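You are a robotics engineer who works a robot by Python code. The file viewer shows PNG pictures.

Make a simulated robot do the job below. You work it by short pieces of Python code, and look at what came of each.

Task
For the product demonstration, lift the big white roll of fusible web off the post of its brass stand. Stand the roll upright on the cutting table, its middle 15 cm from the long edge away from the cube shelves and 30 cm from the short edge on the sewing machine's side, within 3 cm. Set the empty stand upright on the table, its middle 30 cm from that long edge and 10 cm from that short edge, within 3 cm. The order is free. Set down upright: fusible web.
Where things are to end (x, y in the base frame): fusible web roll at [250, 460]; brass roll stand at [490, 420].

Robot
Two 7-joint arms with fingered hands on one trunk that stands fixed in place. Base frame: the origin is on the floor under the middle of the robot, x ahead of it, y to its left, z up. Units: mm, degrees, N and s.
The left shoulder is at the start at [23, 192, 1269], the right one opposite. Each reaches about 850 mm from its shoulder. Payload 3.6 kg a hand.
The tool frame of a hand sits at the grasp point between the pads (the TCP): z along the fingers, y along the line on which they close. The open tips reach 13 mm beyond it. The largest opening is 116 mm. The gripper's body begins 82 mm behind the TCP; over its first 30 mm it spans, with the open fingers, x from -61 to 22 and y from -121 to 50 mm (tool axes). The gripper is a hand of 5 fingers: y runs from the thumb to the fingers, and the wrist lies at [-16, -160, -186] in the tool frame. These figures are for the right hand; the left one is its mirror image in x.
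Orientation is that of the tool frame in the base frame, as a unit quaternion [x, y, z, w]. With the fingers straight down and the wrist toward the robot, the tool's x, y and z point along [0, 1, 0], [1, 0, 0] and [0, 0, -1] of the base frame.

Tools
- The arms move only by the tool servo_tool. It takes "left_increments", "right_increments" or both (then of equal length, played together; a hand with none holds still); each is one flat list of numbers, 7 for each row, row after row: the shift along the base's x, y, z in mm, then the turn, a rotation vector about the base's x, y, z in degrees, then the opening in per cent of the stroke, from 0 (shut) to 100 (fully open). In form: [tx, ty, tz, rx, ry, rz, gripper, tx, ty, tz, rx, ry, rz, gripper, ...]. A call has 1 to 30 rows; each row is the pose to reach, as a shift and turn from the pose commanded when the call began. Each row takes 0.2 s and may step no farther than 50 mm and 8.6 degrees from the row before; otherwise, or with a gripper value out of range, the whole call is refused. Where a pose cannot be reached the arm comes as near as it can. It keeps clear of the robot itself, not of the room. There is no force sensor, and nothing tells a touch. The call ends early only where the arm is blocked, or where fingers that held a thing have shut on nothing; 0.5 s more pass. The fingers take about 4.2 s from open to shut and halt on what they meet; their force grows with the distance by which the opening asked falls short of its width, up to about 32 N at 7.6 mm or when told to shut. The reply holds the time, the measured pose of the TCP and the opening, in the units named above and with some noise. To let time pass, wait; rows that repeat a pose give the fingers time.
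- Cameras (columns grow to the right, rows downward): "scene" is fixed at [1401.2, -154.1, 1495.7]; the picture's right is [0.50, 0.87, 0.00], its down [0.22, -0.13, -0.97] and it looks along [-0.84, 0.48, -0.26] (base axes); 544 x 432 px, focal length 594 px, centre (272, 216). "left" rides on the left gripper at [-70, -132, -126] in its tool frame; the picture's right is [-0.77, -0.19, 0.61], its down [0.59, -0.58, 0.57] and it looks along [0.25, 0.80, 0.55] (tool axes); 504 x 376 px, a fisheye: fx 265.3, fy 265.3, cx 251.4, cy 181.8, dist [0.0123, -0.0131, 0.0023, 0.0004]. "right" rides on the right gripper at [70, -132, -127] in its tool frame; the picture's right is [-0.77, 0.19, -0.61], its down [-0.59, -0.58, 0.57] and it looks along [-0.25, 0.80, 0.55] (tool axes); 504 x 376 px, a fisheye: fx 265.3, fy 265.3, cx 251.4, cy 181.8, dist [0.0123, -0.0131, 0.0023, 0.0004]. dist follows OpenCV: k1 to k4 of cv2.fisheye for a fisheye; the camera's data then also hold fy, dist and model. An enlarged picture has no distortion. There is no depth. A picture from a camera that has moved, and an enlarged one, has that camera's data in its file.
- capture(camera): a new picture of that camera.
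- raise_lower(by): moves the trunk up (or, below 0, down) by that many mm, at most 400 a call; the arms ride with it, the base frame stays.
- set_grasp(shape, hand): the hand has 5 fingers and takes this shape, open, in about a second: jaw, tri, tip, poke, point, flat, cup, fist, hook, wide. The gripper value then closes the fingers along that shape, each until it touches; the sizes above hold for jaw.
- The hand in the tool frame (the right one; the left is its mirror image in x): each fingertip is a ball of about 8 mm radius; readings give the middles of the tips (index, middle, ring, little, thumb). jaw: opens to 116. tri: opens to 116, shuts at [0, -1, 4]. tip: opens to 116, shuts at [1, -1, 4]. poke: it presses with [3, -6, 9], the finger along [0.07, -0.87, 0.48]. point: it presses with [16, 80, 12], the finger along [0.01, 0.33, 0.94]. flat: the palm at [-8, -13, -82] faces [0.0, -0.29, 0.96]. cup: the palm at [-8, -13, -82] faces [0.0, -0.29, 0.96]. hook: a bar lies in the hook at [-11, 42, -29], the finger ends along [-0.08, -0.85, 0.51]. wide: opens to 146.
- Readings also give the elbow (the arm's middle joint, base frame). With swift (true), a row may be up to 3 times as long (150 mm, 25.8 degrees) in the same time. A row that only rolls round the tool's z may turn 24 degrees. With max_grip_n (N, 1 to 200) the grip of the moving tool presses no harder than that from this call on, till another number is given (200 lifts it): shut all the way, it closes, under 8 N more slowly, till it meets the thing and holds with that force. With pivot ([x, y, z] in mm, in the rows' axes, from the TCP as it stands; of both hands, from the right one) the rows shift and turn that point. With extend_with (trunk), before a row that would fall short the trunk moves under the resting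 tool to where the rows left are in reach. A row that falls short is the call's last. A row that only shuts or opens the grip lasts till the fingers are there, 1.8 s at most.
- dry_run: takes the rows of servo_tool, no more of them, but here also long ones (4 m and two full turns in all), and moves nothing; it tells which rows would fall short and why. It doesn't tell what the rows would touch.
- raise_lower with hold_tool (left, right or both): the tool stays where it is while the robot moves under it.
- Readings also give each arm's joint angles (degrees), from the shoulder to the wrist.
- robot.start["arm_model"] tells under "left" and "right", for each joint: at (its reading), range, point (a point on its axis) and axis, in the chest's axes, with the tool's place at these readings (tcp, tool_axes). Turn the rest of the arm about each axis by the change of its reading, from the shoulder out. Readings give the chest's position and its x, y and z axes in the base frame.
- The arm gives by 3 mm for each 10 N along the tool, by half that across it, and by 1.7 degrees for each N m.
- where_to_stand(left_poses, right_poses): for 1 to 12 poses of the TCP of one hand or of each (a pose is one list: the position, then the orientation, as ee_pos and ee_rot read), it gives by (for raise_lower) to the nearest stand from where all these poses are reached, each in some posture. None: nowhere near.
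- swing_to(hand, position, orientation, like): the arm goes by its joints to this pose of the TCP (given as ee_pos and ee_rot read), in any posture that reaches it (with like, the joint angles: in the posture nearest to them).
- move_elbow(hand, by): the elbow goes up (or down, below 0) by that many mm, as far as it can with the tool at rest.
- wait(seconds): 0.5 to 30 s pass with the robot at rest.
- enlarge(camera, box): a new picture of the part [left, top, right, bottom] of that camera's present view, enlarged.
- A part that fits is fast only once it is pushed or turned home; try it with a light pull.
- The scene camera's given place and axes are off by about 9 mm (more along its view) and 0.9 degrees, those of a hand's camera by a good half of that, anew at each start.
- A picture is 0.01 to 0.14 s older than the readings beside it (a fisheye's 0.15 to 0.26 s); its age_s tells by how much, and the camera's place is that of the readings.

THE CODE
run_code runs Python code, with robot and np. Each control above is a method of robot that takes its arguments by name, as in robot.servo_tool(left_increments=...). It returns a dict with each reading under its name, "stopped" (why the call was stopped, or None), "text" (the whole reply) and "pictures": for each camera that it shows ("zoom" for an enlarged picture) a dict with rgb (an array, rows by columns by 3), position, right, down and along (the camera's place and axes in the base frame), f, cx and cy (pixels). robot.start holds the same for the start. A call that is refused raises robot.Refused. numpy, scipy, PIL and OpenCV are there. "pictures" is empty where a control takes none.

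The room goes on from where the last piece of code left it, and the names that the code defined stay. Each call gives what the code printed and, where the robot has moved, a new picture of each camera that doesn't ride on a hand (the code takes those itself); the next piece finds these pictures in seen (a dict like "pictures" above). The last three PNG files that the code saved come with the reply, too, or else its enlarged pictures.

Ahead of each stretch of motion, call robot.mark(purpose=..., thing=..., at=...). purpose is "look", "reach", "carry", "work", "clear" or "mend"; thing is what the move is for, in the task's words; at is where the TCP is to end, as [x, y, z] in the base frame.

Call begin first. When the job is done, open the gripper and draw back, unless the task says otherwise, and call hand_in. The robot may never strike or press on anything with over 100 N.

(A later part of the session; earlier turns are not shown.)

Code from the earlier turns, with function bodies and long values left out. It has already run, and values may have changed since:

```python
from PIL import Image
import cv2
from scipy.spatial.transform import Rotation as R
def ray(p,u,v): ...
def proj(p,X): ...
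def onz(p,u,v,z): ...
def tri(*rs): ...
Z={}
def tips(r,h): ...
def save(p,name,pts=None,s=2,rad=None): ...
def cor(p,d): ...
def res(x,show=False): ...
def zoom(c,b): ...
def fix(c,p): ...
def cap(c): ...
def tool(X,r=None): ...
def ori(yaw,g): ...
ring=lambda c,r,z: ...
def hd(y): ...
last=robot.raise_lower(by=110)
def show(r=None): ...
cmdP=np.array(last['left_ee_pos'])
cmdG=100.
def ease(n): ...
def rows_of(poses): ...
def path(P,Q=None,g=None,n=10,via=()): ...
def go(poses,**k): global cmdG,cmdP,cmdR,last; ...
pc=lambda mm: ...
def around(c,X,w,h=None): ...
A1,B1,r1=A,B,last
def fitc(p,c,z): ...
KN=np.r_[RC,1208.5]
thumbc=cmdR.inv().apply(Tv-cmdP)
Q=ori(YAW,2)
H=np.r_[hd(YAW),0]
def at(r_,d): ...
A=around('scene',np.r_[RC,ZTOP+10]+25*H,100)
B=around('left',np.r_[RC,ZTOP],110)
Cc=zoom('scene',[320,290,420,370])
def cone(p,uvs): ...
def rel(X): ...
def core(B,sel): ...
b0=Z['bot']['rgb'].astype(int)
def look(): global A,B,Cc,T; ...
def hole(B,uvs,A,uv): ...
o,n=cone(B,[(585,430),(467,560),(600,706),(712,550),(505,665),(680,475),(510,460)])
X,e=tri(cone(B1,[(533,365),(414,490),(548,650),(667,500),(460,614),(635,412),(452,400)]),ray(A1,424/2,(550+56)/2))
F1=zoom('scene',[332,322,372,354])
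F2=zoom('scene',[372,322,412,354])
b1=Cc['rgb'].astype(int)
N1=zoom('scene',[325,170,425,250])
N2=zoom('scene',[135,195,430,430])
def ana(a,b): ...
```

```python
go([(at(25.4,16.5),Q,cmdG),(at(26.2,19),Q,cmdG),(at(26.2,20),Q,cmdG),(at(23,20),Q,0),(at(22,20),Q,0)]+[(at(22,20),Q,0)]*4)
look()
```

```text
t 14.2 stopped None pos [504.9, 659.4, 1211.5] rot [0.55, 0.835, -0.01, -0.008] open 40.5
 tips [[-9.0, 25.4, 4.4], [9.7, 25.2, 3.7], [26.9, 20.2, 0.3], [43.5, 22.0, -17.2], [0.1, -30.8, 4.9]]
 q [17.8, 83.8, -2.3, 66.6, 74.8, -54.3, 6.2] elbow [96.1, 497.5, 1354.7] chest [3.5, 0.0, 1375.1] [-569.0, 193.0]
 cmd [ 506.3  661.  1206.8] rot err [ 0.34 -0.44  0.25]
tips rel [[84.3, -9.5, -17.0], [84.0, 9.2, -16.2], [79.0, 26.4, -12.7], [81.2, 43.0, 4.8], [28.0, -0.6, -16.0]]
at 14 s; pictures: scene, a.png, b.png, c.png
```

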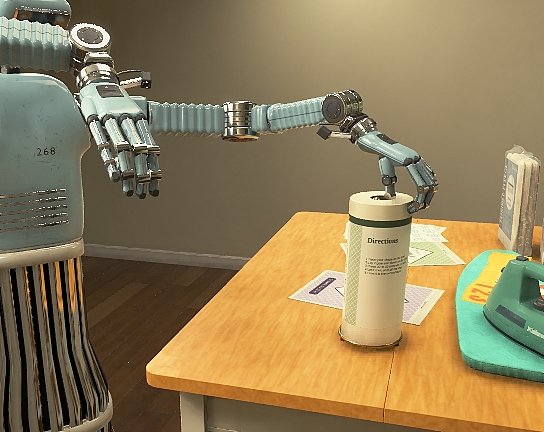

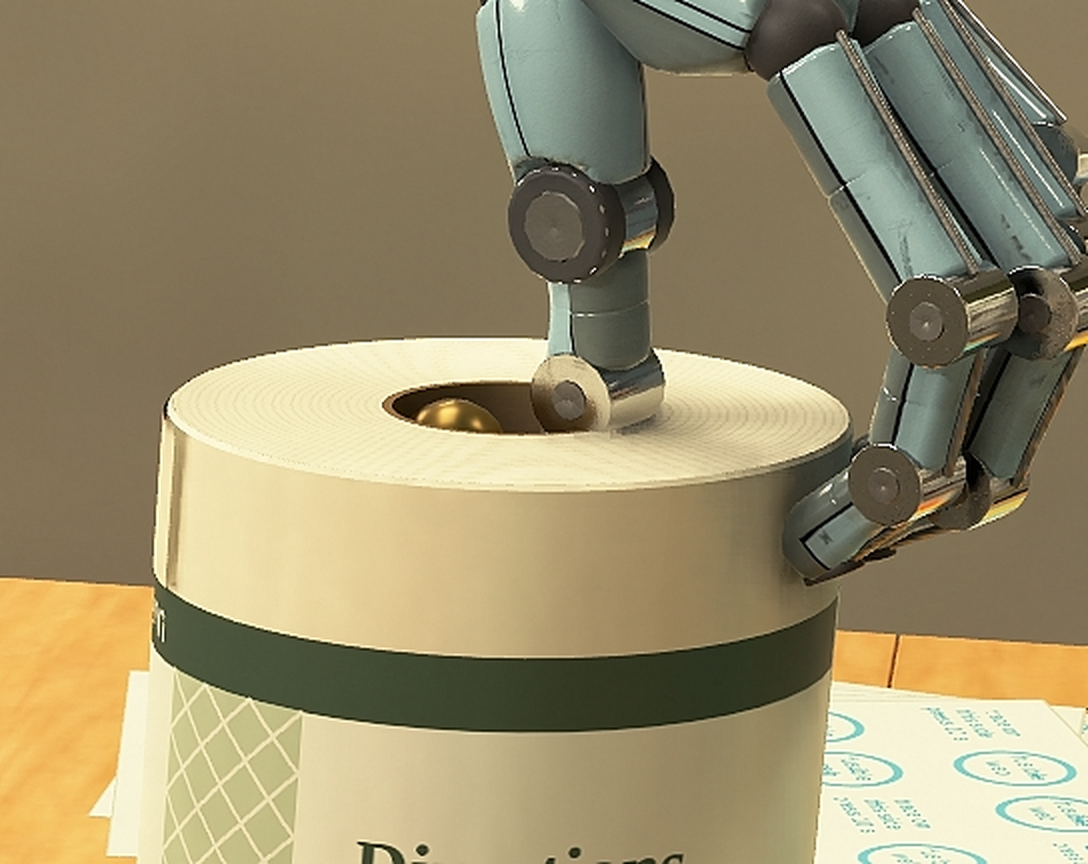

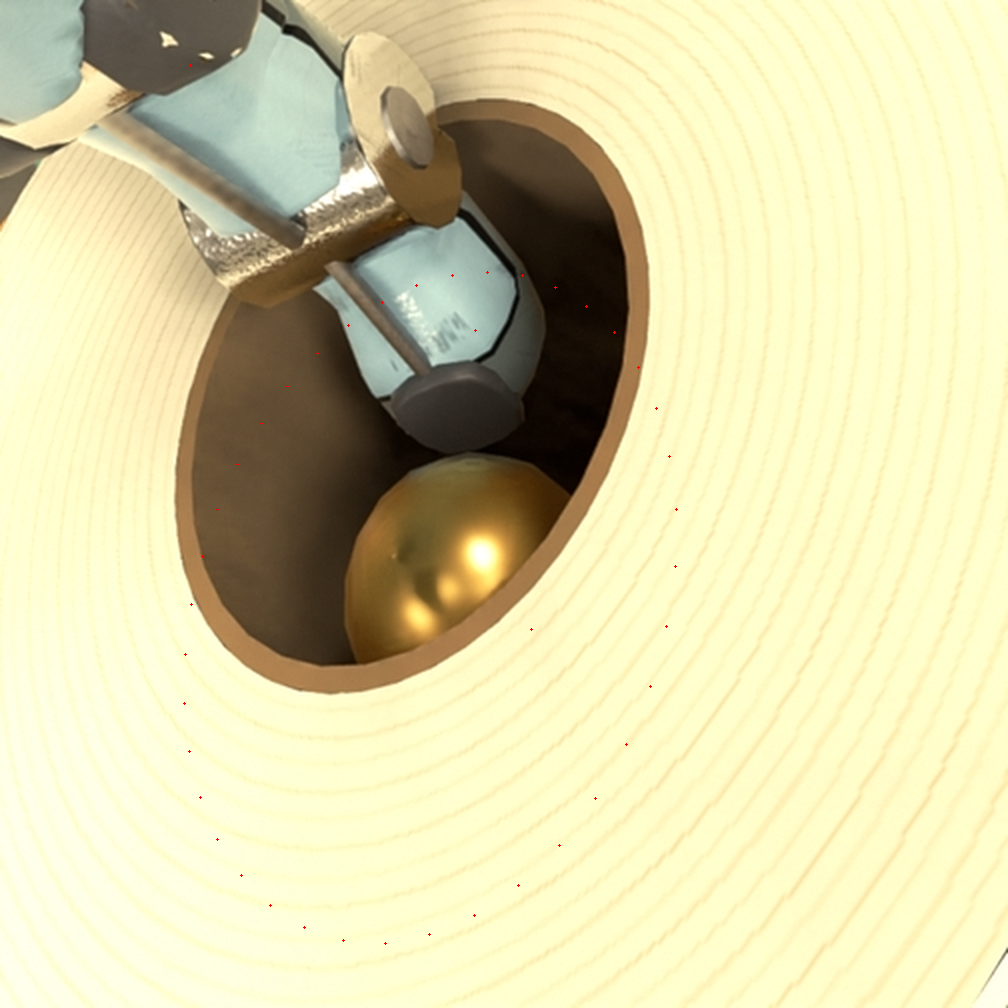

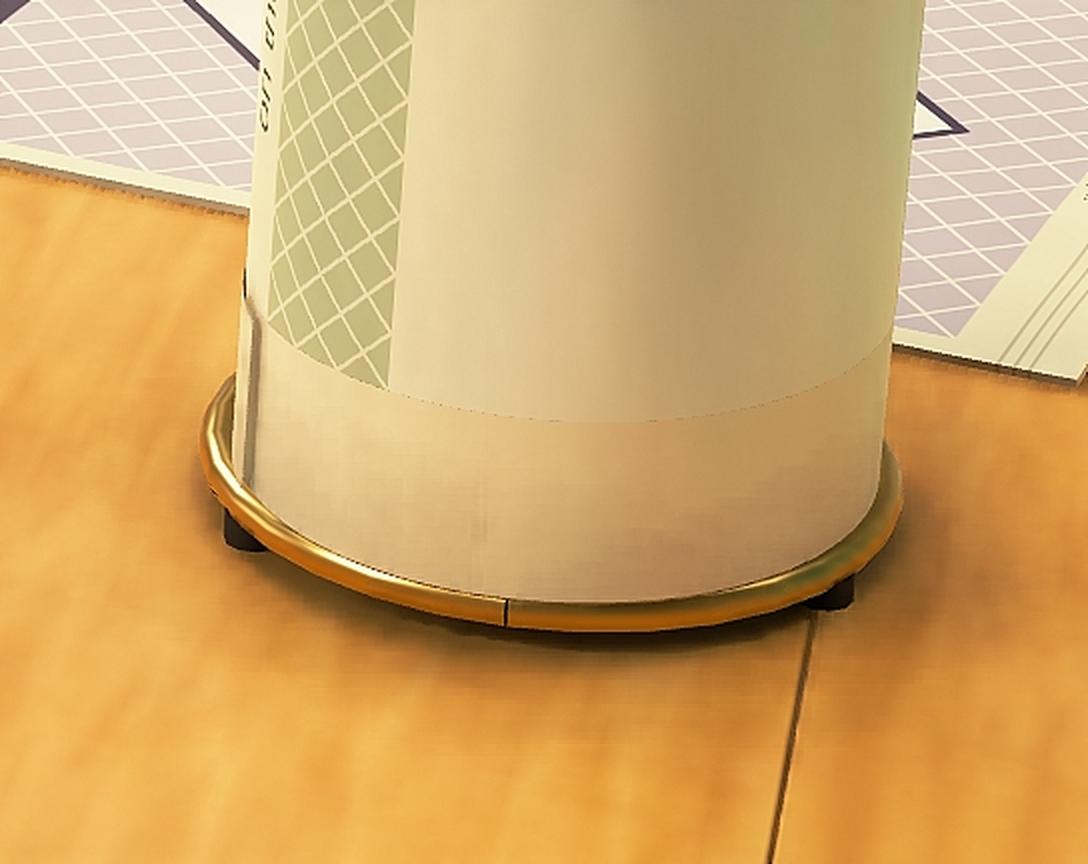

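```python
robot.mark(purpose='carry',thing='fusible web roll',at=[290,477,1195])
G0=cmdP.copy()
go(path(G0+[0,0,40]-10*H,n=8,via=[G0+[0,0,18]-2*H]))
T=tips(last,'left');print('tips rel',[rel(x).tolist() for x in T])
A=zoom('scene',[335,140,435,220]);save(A,'a.png')
B=around('left',T[4]-12*H,120);save(B,'b.png',np.r_[[KN],T])
Cc=zoom('scene',[320,290,420,370]);save(Cc,'c.png')
```

```text
t 16.1 stopped stopped in row 8 (left hand): the held thing left the tool; the commanded pose is now the measured one pos [497.9, 657.2, 1247.2] rot [0.551, 0.834, -0.014, -0.01] open 4.4
 tips [[-8.3, 5.1, 4.1], [10.2, 7.4, 4.6], [27.0, 11.1, -0.3], [44.1, 10.8, -15.5], [-0.1, -12.3, 2.8]]
 q [18.0, 87.4, -0.3, 68.1, 76.9, -58.5, 6.7] elbow [89.0, 496.1, 1373.3] chest [4.7, 1.1, 1373.7] [-567.0, 196.0]
 cmd [ 497.1  657.1 1246.8] rot err [0.08 0.   0.1 ]
t: 16.1
left_ee_pos: [497.9, 657.2, 1247.2]
left_ee_rot: [0.551, 0.834, -0.014, -0.01]
left_opening: 4.4
left_shape: wide
left_fingertips: [[-8.3, 5.1, 4.1], [10.2, 7.4, 4.6], [27.0, 11.1, -0.3], [44.1, 10.8, -15.5], [-0.1, -12.3, 2.8]]
left_joint angles: [18.0, 87.4, -0.3, 68.1, 76.9, -58.5, 6.7]
left_elbow: [89.0, 496.1, 1373.3]
right_ee_pos: [552.8, 97.3, 1324.5]
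right_ee_rot: [0.707, 0.708, 0.0, 0.0]
right_opening: 115.9
right_shape: jaw
right_fingertips: [[9.0, 65.7, 5.2], [-10.1, 66.3, 4.3], [-28.1, 65.2, -0.1], [-43.7, 66.3, -19.2], [-0.1, -67.5, 4.3]]
right_joint angles: [114.0, 33.0, -84.6, 94.0, -112.5, 78.7, -90.1]
right_elbow: [327.4, -199.9, 1535.8]
left joints allow a turn about the tool's z of: [30.0, -80.0]
trunk travel left (down, up): [-567.0, 196.0]
chest position: [4.7, 1.1, 1373.7]
chest axes: [[0.9999, 0.0001, -0.0131], [-0.0001, 1.0, -0.0011], [0.0131, 0.0011, 0.9999]]
stopped in row 8 (left hand): the held thing left the tool; the commanded pose is now the measured one
tips rel [[56.6, -8.2, 19.5], [58.9, 10.3, 19.0], [62.7, 27.1, 23.8], [62.9, 44.2, 39.0], [39.3, 0.0, 21.4]]
at 16 s; pictures: scene, a.png, b.png, c.png
```

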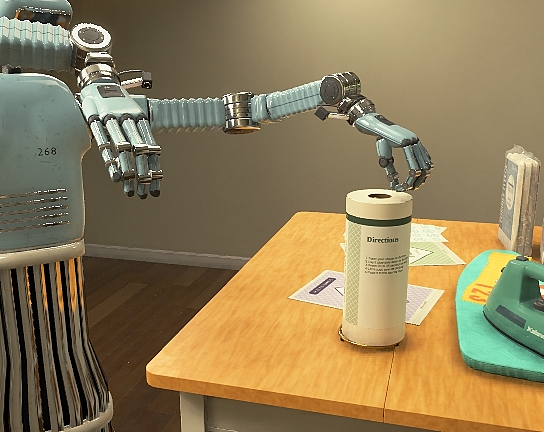

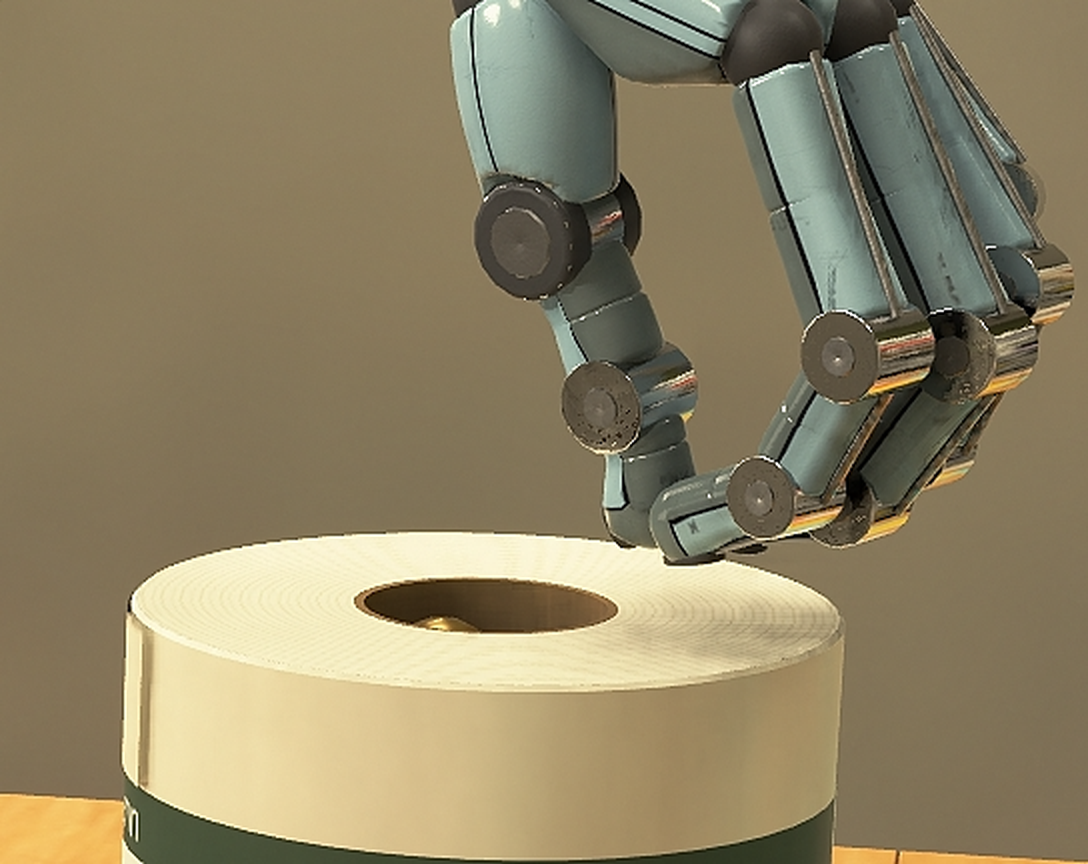

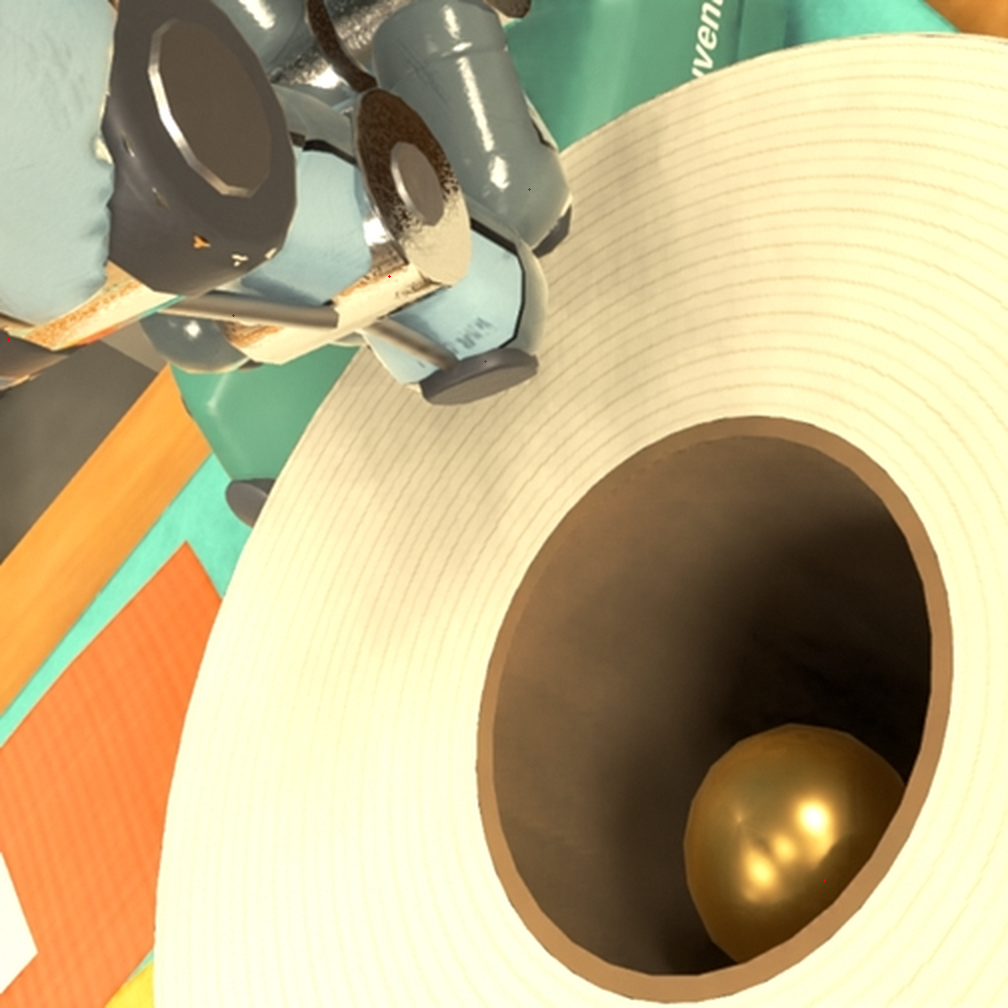

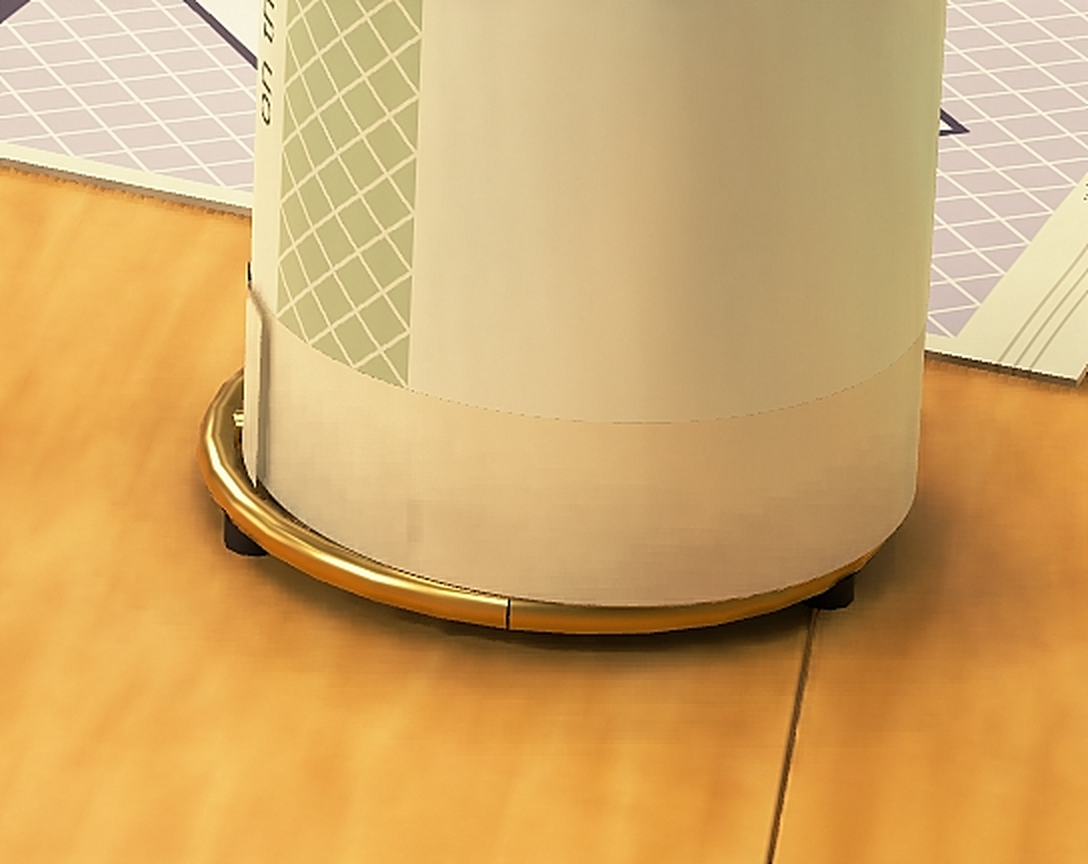

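```python
cmdP=np.array(last['left_ee_pos']);cmdR=R.from_quat(last['left_ee_rot']);cmdG=0
Xh=hole(B,[(760,416),(953,650),(680,1002),(476,765),(890,480),(870,900),(540,940),(560,520),(640,452)],A,(486,605))
o,n=cone(B,[(790,724),(684,845),(730,956),(900,772),(722,752),(695,905),(850,735)]);print('knob',rel(o+n*(1208.7-o[2])/n[2]))
Xk,e=tri((o,n),ray(A,443/2,(616+56)/2));print(rel(Xk),e)
for z in (1221,1222,1223.4): print(z,fitc(B,np.array([(760,416),(953,650),(680,1002),(476,765),(890,480),(870,900),(540,940),(560,520),(640,452)])/2,z))
d=Xh-Xk;print(d,np.hypot(*d[:2]),np.degrees(np.arctan2(d[1],d[0])))
A4=zoom('scene',[350,178,400,218]);save(A4,'a.png')
B4=around('left',Xh,110);save(B4,'b.png',np.r_[ring(Xh,25.2,Xh[2]),[Xk]])
save(cap('left'),'c.png')
```

```text
hole [11.5 -2.2  0. ] [1.6 1.6] [463.3 642.1  25.2] 0.19
knob [  2.8   0.8 -14.7]
[  1.7  -0.1 -15.2] [np.float64(1.4480939253095455), np.float64(1.448093925309199)]
1221 (array([463.71793154, 642.8040226 ,  25.38745368]), np.float64(0.18760835566126488))
1222 (array([463.34014335, 642.10136067,  25.21793455]), np.float64(0.1863556421000716))
1223.4 (array([462.81123989, 641.11763398,  24.98060776]), np.float64(0.18460184323597062))
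[ 9.85179864  1.8776318  15.22261905] 10.029129459134346 10.790463943599068
at 16 s; pictures: a.png, b.png, c.png
```

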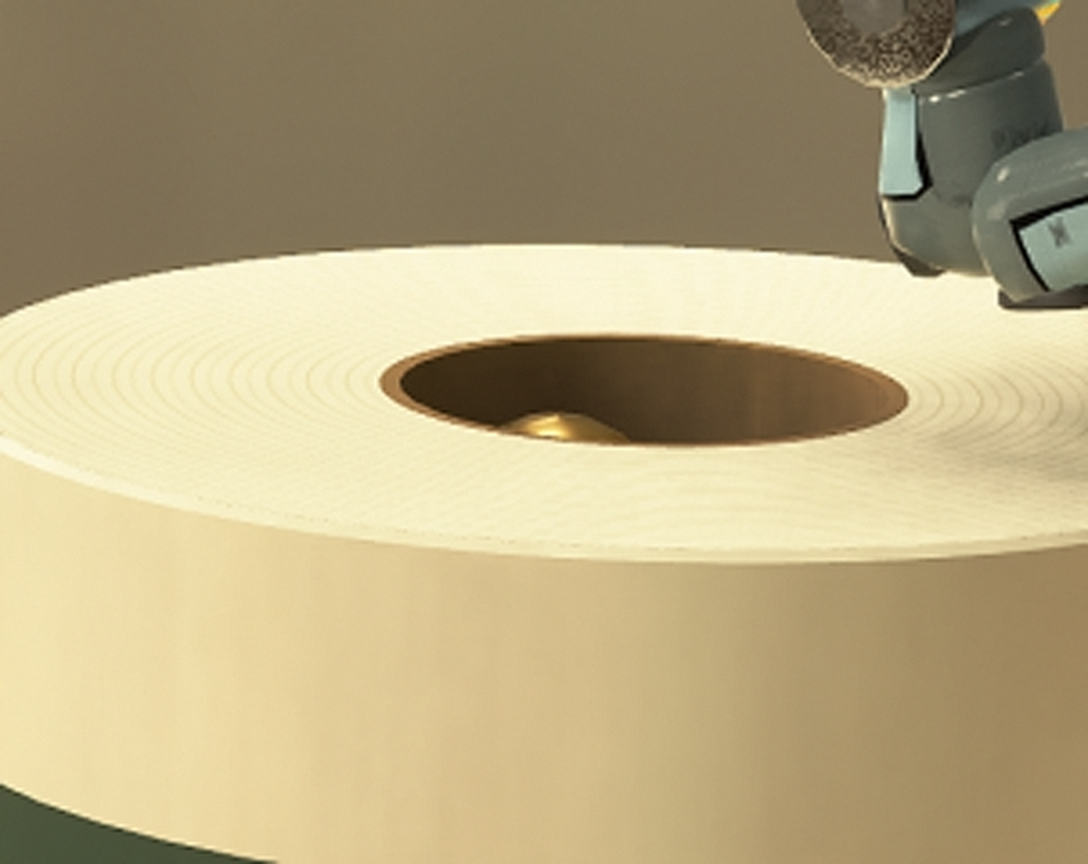

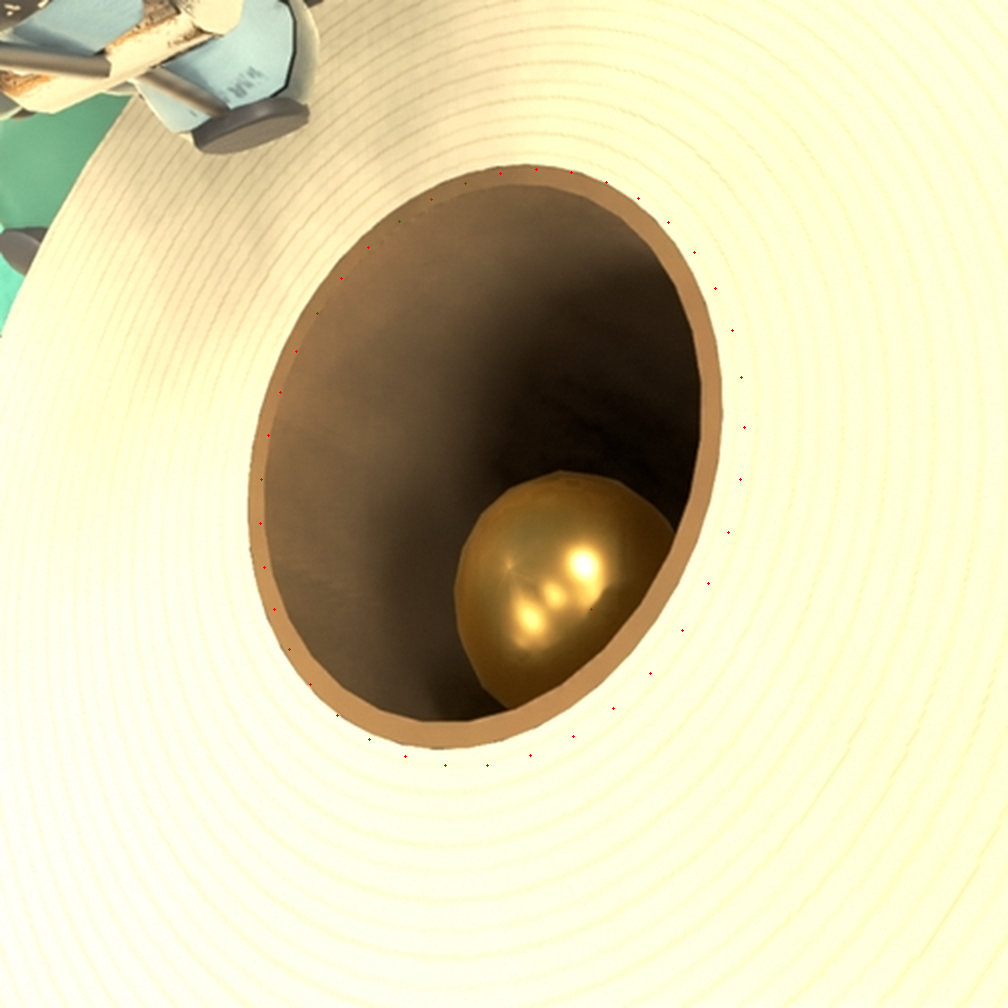

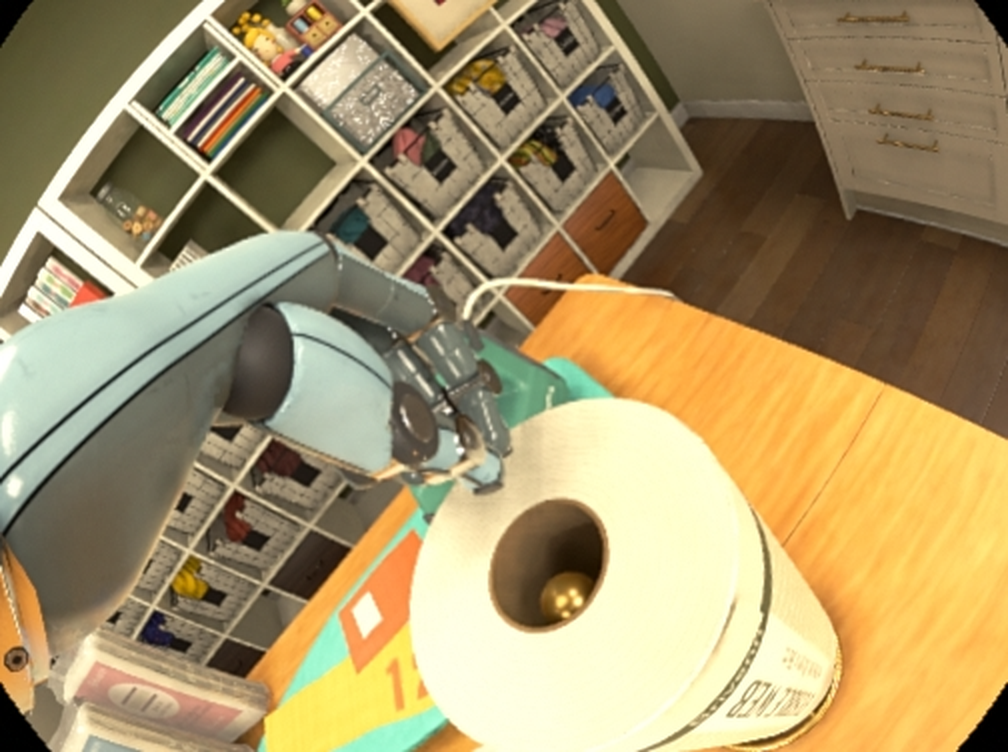

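```python
RC=np.array([452.3,637.8]);KN=np.r_[RC,1208.5];ZTOP=1221.8
YAW=14;H=np.r_[hd(YAW),0];Xl=np.array([-H[1],H[0],0]);HA=np.r_[hd(17),0]
def at2(r_,d,Q,pt=None): return np.r_[RC,ZTOP-d]+r_*HA-Q.apply(thumbc if pt is None else pt)
Q=ori(YAW,-9)
robot.mark(purpose='mend',thing='fusible web roll',at=[float(v) for v in at2(16,32,ori(YAW,4))])
P=at2(20.8,-12,Q);print(P)
go(path(P,Q,pc(57),n=10,via=[P+[0,0,10]]))
def look(box=[335,150,445,238]):
    global T,A,B,Cc
    T=tips(last,'left');print('tips rel',[rel(x).tolist() for x in T])
    A=zoom('scene',box);save(A,'a.png',T[4:])
    B=around('left',T[4]-10*H,130);save(B,'b.png',np.r_[[KN],T])
    Cc=zoom('scene',[320,290,420,370]);save(Cc,'c.png')
look()
```

```text
[ 508.68854549  652.52526768 1244.56316624]
t 18.4 stopped None pos [509.0, 652.0, 1245.3] rot [0.613, 0.786, 0.063, 0.049] open 56.5
 tips [[-8.5, 35.7, 3.6], [8.9, 36.4, 4.6], [26.8, 37.1, -0.1], [43.6, 40.0, -16.7], [-0.5, -37.2, 5.2]]
 q [5.2, 82.8, 12.5, 71.4, 83.1, -46.4, -6.7] elbow [63.6, 499.4, 1343.1] chest [3.8, 0.1, 1374.9] [-567.0, 196.0]
 cmd [ 508.7  652.5 1244.6] rot err [ 0.05 -0.15  0.1 ]
tips rel [[94.3, -8.4, 25.6], [95.1, 9.0, 24.8], [95.0, 26.9, 29.5], [95.2, 43.7, 46.4], [22.6, -0.5, 12.4]]
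at 18 s; pictures: scene, a.png, b.png, c.png
```

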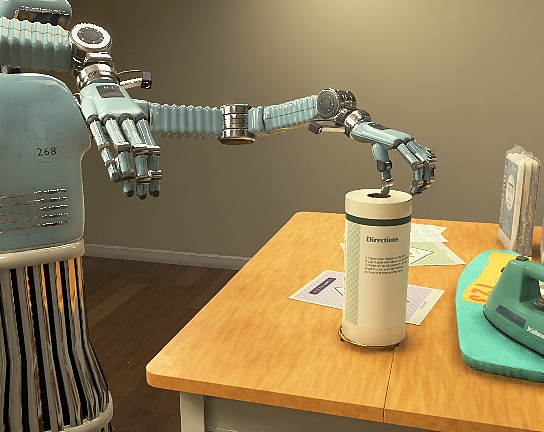

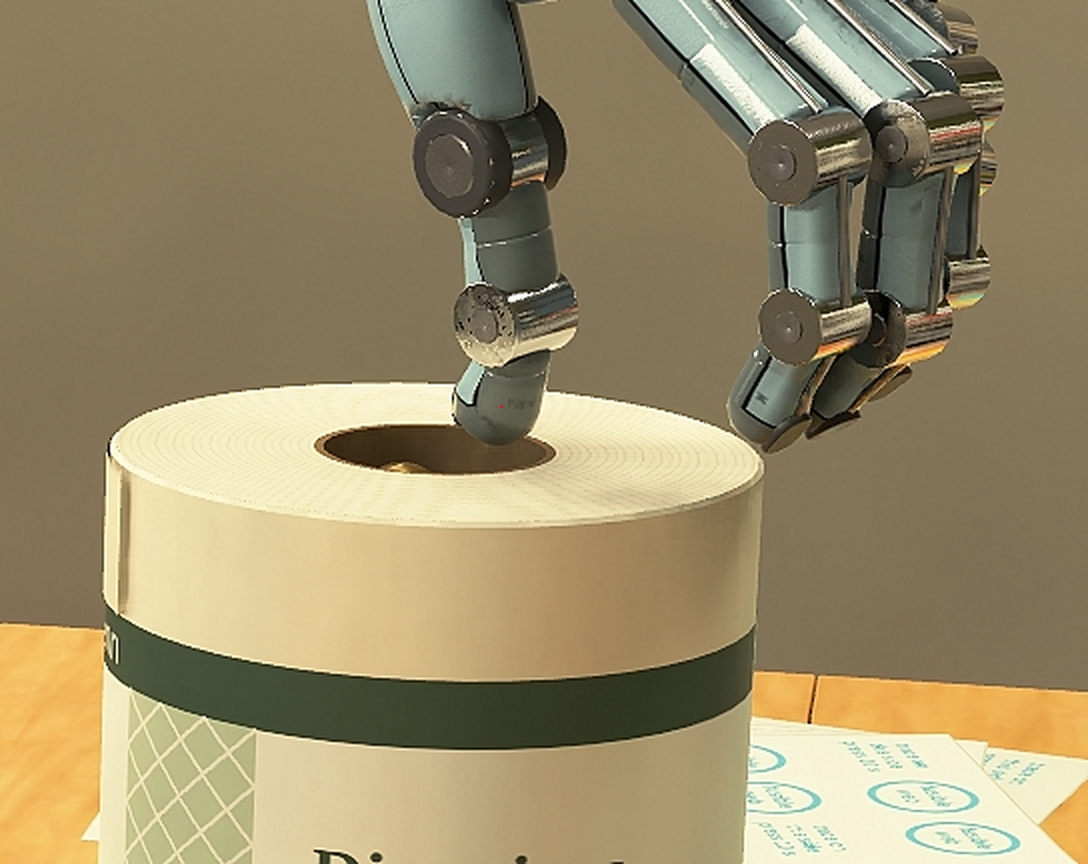

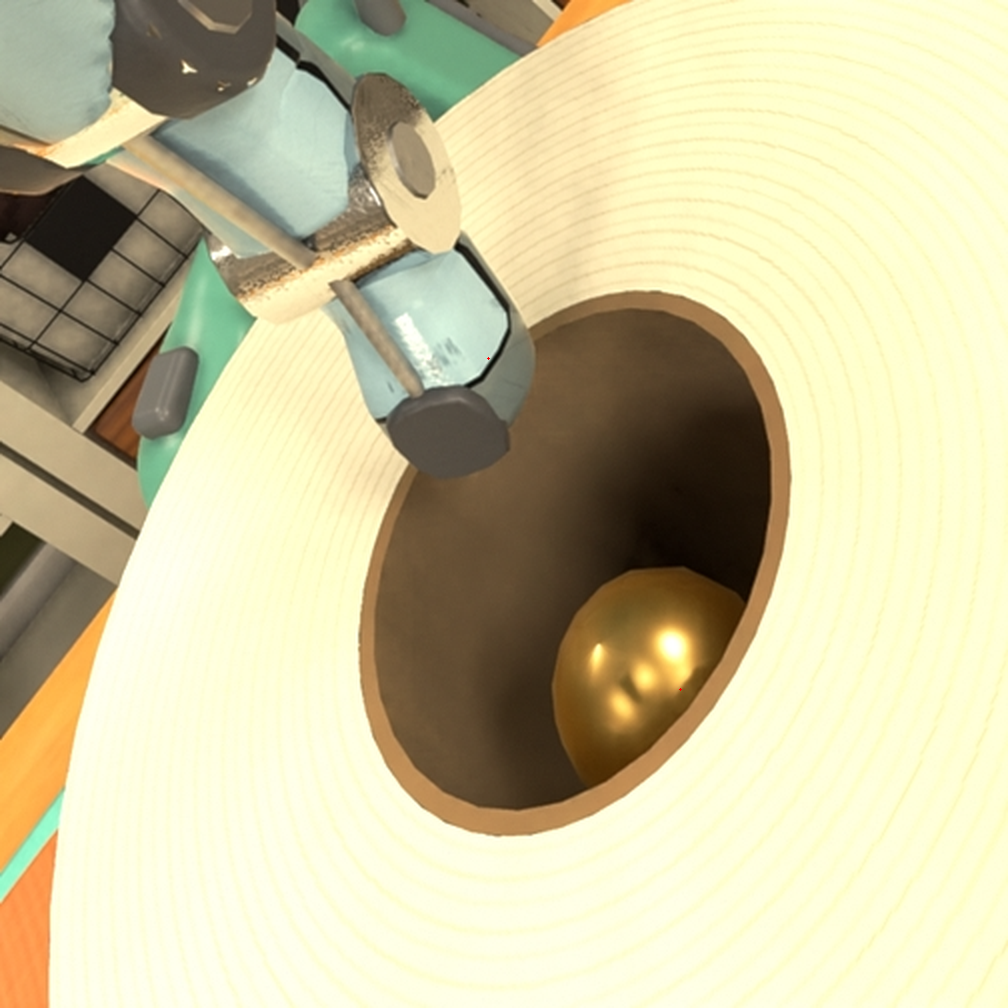

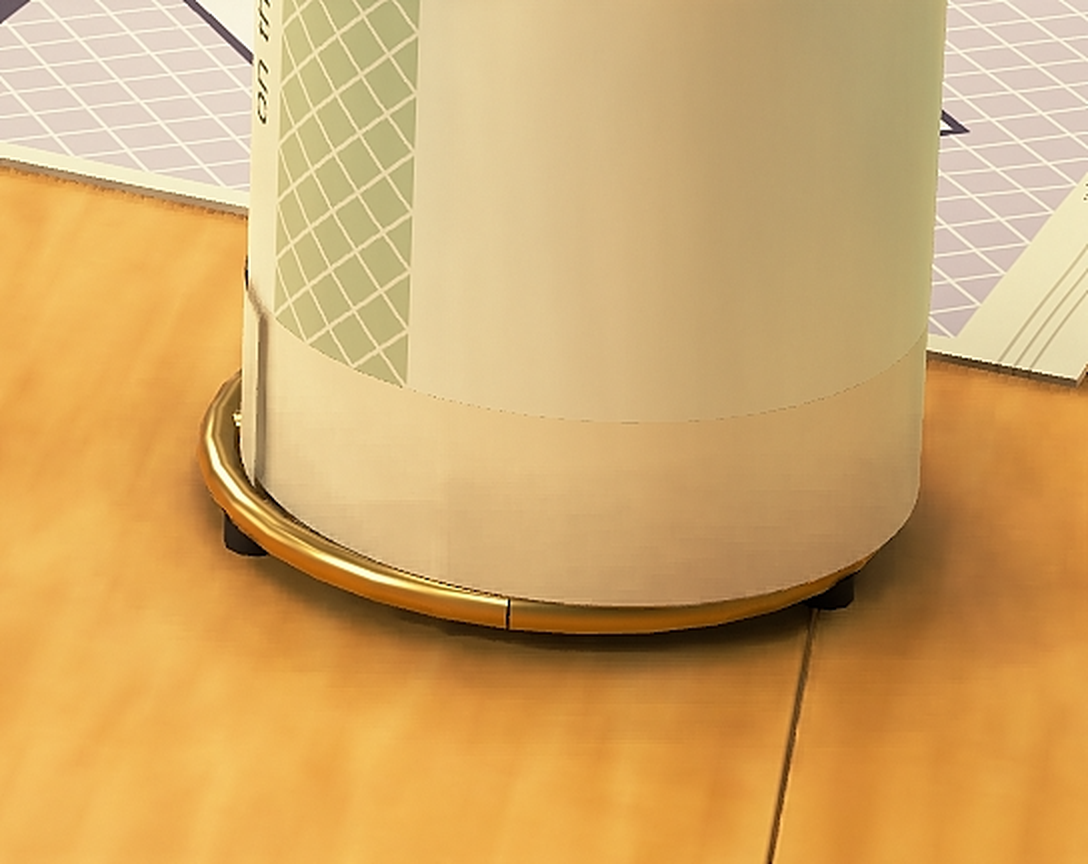

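```python
Xh=hole(B,[(640,290),(791,480),(510,835),(359,640),(750,335),(720,715),(400,775),(390,500)],A,(435,449))
o,n=cone(B,[(670,567),(552,690),(585,780),(742,598),(580,610),(560,738),(625,572)])
Xk,e=tri((o,n),ray(A,396/2,(461+51)/2));print('knob',rel(Xk),e)
Tv,e=tri(ray(B,446/2,352/2),ray(A,499/2,406/2));print('thumb',rel(Tv),e)
X,e=tri(ray(B,415/2,158/2),ray(A,481/2,326/2));print('IP cap',rel(X),e,tool(X))
X,e=tri(ray(B,330/2,235/2),ray(A,516/2,320/2));print('IP mid',rel(X),e,tool(X))
print(tool(Tv),cmdR.inv().apply(Tv-cmdP))
```

```text
hole [ 7.3 -0.8  1.9] [1.4 1.4] [461.9 641.9  26. ] 0.68
knob [ -1.8  -0.6 -13.1] [np.float64(1.8899931164365082), np.float64(1.88999311643622)]
thumb [22.3  1.3 13.9] [np.float64(2.138270172100149), np.float64(2.1382701721005652)]
IP cap [ 25.3 -11.   33.1] [np.float64(1.8766960739039265), np.float64(1.8766960739043608)] [-10.96723875 -31.1975462  -14.76369132]
IP mid [25.   1.1 32.2] [np.float64(1.360906093426462), np.float64(1.3609060934267934)] [  1.12356372 -31.61561775 -13.91142724]
[  1.25705442 -37.25847716   3.70905688] [  0.61103993 -36.96208118   3.10942309]
at 18 s; pictures: none, as the robot has not moved
```

```python
ipc=np.array([0.6,-31.3,-14.5]);IP0=cmdP+cmdR.apply(ipc)
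def ip(dr,dz,g,G=None):
    Q=ori(YAW,g);return (IP0+dr*H-[0,0,dz]-Q.apply(ipc),Q,cmdG if G is None else G)
pp=[ip(-1.5,2,-9),ip(-3,7,-9),ip(-3.2,14,-9),ip(-3.2,21,-9),ip(-3.2,28,-9),ip(-3.2,34,-7),ip(-3.2,39,-3.5),ip(-3.2,43,0),ip(-3.2,46,3),ip(-3.2,47,4)]
print(robot.dry_run(left_increments=rows_of(pp))['text'])
go(pp);look()
```

```text
every row is in reach
left fingertips at the last pose, as now bent (base frame): [[539.0, 651.0, 1185.0], [535.0, 668.0, 1185.0], [532.0, 686.0, 1189.0], [531.0, 703.0, 1206.0], [466.0, 642.0, 1189.0]]
t 20.7 stopped None pos [502.6, 650.1, 1192.1] rot [0.616, 0.787, -0.028, -0.019] open 56.6
 tips [[-8.5, 35.7, 3.6], [8.9, 36.4, 4.6], [26.8, 37.1, -0.1], [43.6, 40.0, -16.7], [-0.5, -37.2, 5.2]]
 q [19.6, 80.7, -0.4, 61.4, 81.8, -57.9, -10.4] elbow [104.0, 497.9, 1342.3] chest [3.6, 0.1, 1374.9] [-567.0, 196.0]
 cmd [ 502.7  651.  1190.3] rot err [-0.22 -0.19 -0.09]
tips rel [[87.1, -8.8, -35.7], [87.8, 8.6, -36.8], [88.8, 26.5, -32.2], [92.9, 43.4, -15.9], [14.3, -0.7, -32.4]]
at 21 s; pictures: scene, a.png, b.png, c.png
```

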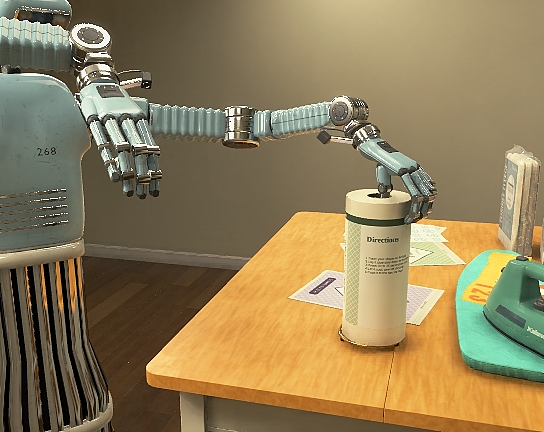

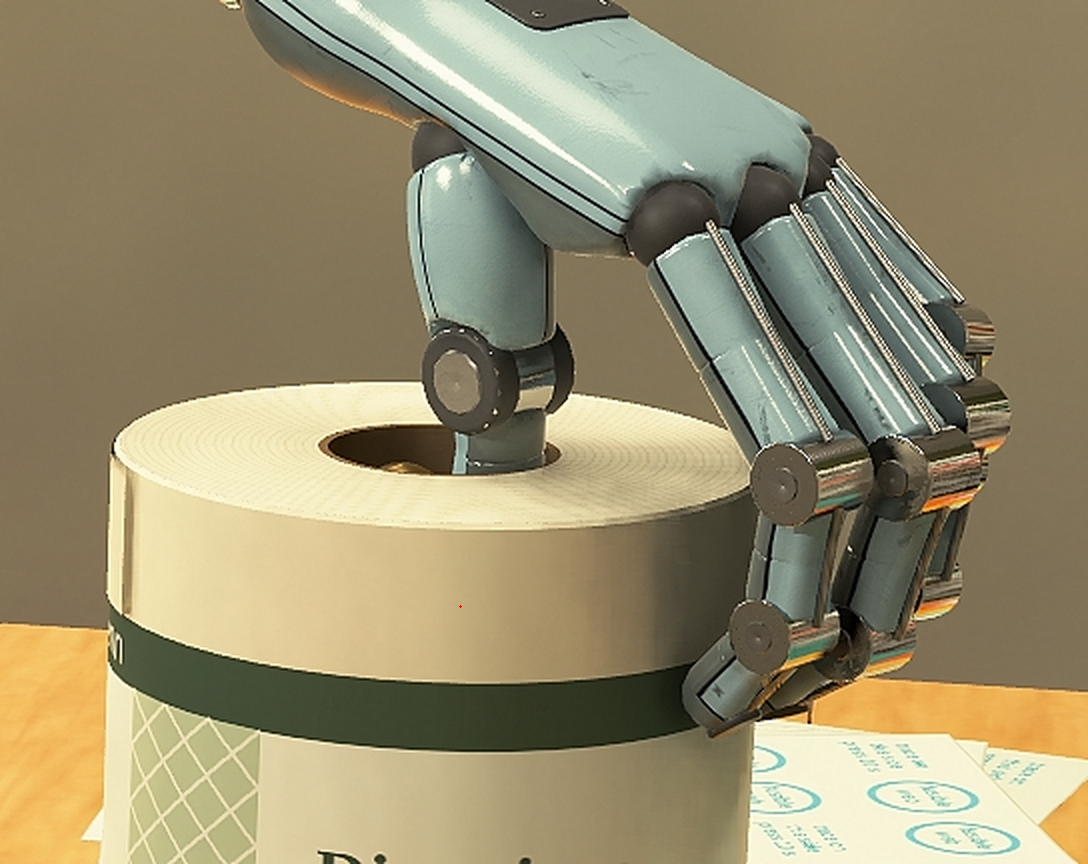

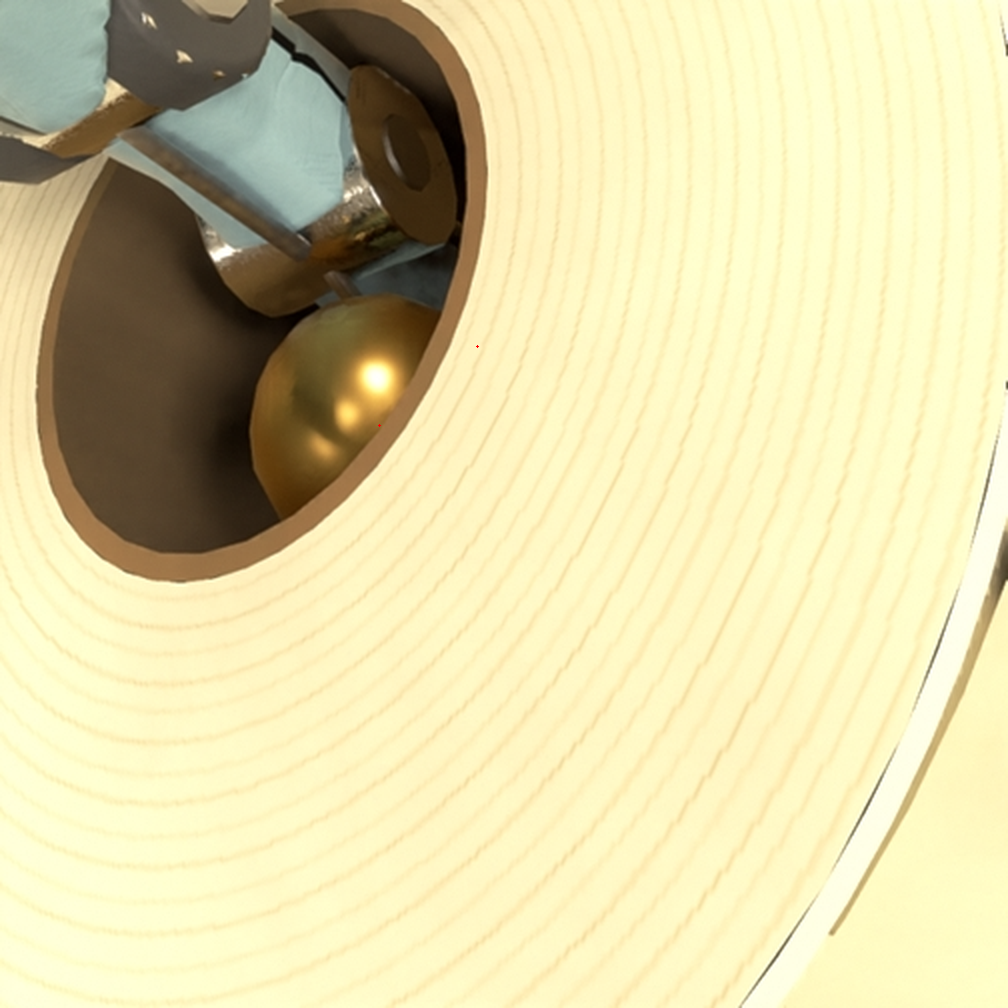

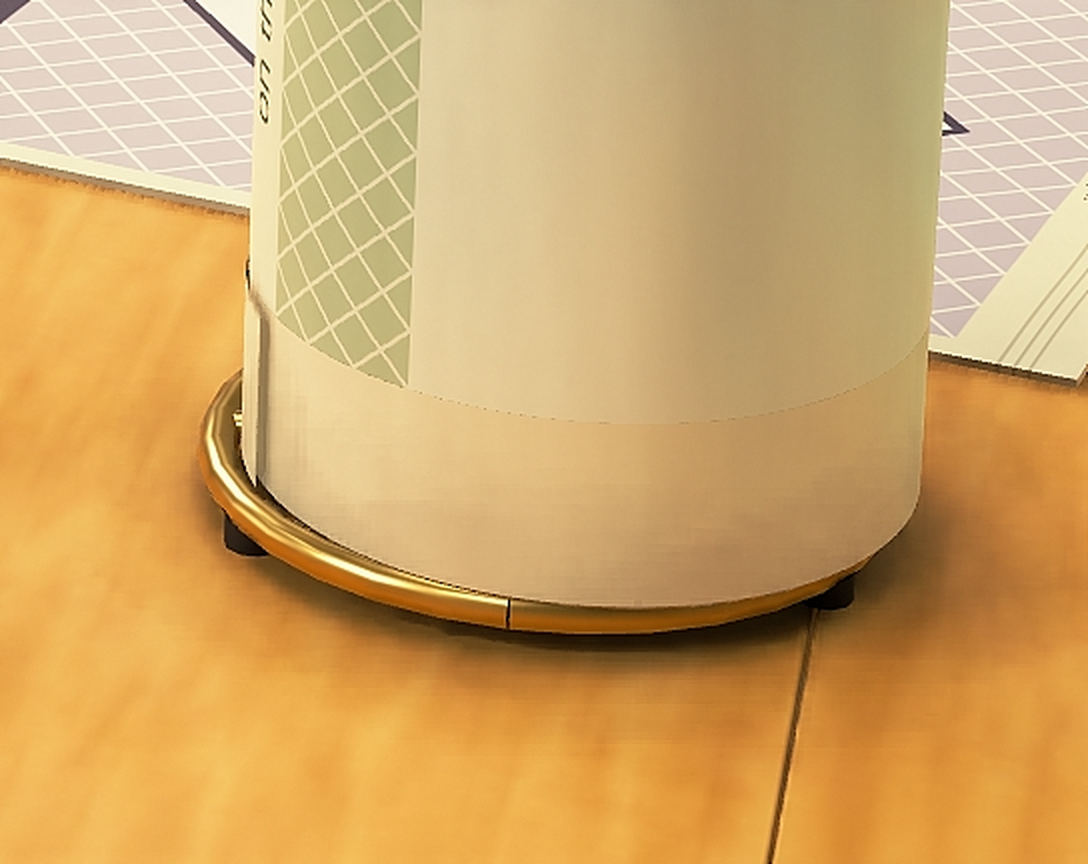

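```python
go([(cmdP,cmdR,0)]*2);look()
```

```text
t 22.3 stopped None pos [503.1, 650.9, 1192.1] rot [0.616, 0.787, -0.017, -0.013] open 34.0
 tips [[-8.9, 30.5, 5.0], [10.3, 29.9, 4.6], [27.1, 25.0, -1.0], [44.1, 20.9, -17.2], [-0.2, -26.2, 4.9]]
 q [17.6, 80.6, 0.7, 62.6, 81.8, -56.0, -10.1] elbow [101.4, 494.9, 1336.3] chest [3.6, 0.0, 1374.9] [-567.0, 196.0]
 cmd [ 502.7  651.  1190.3] rot err [ 0.35 -1.51 -0.1 ]
tips rel [[82.7, -8.5, -36.0], [82.2, 10.7, -35.6], [77.5, 27.5, -29.8], [74.2, 44.5, -13.4], [26.1, 0.3, -33.5]]
at 22 s; pictures: scene, a.png, b.png, c.png
```

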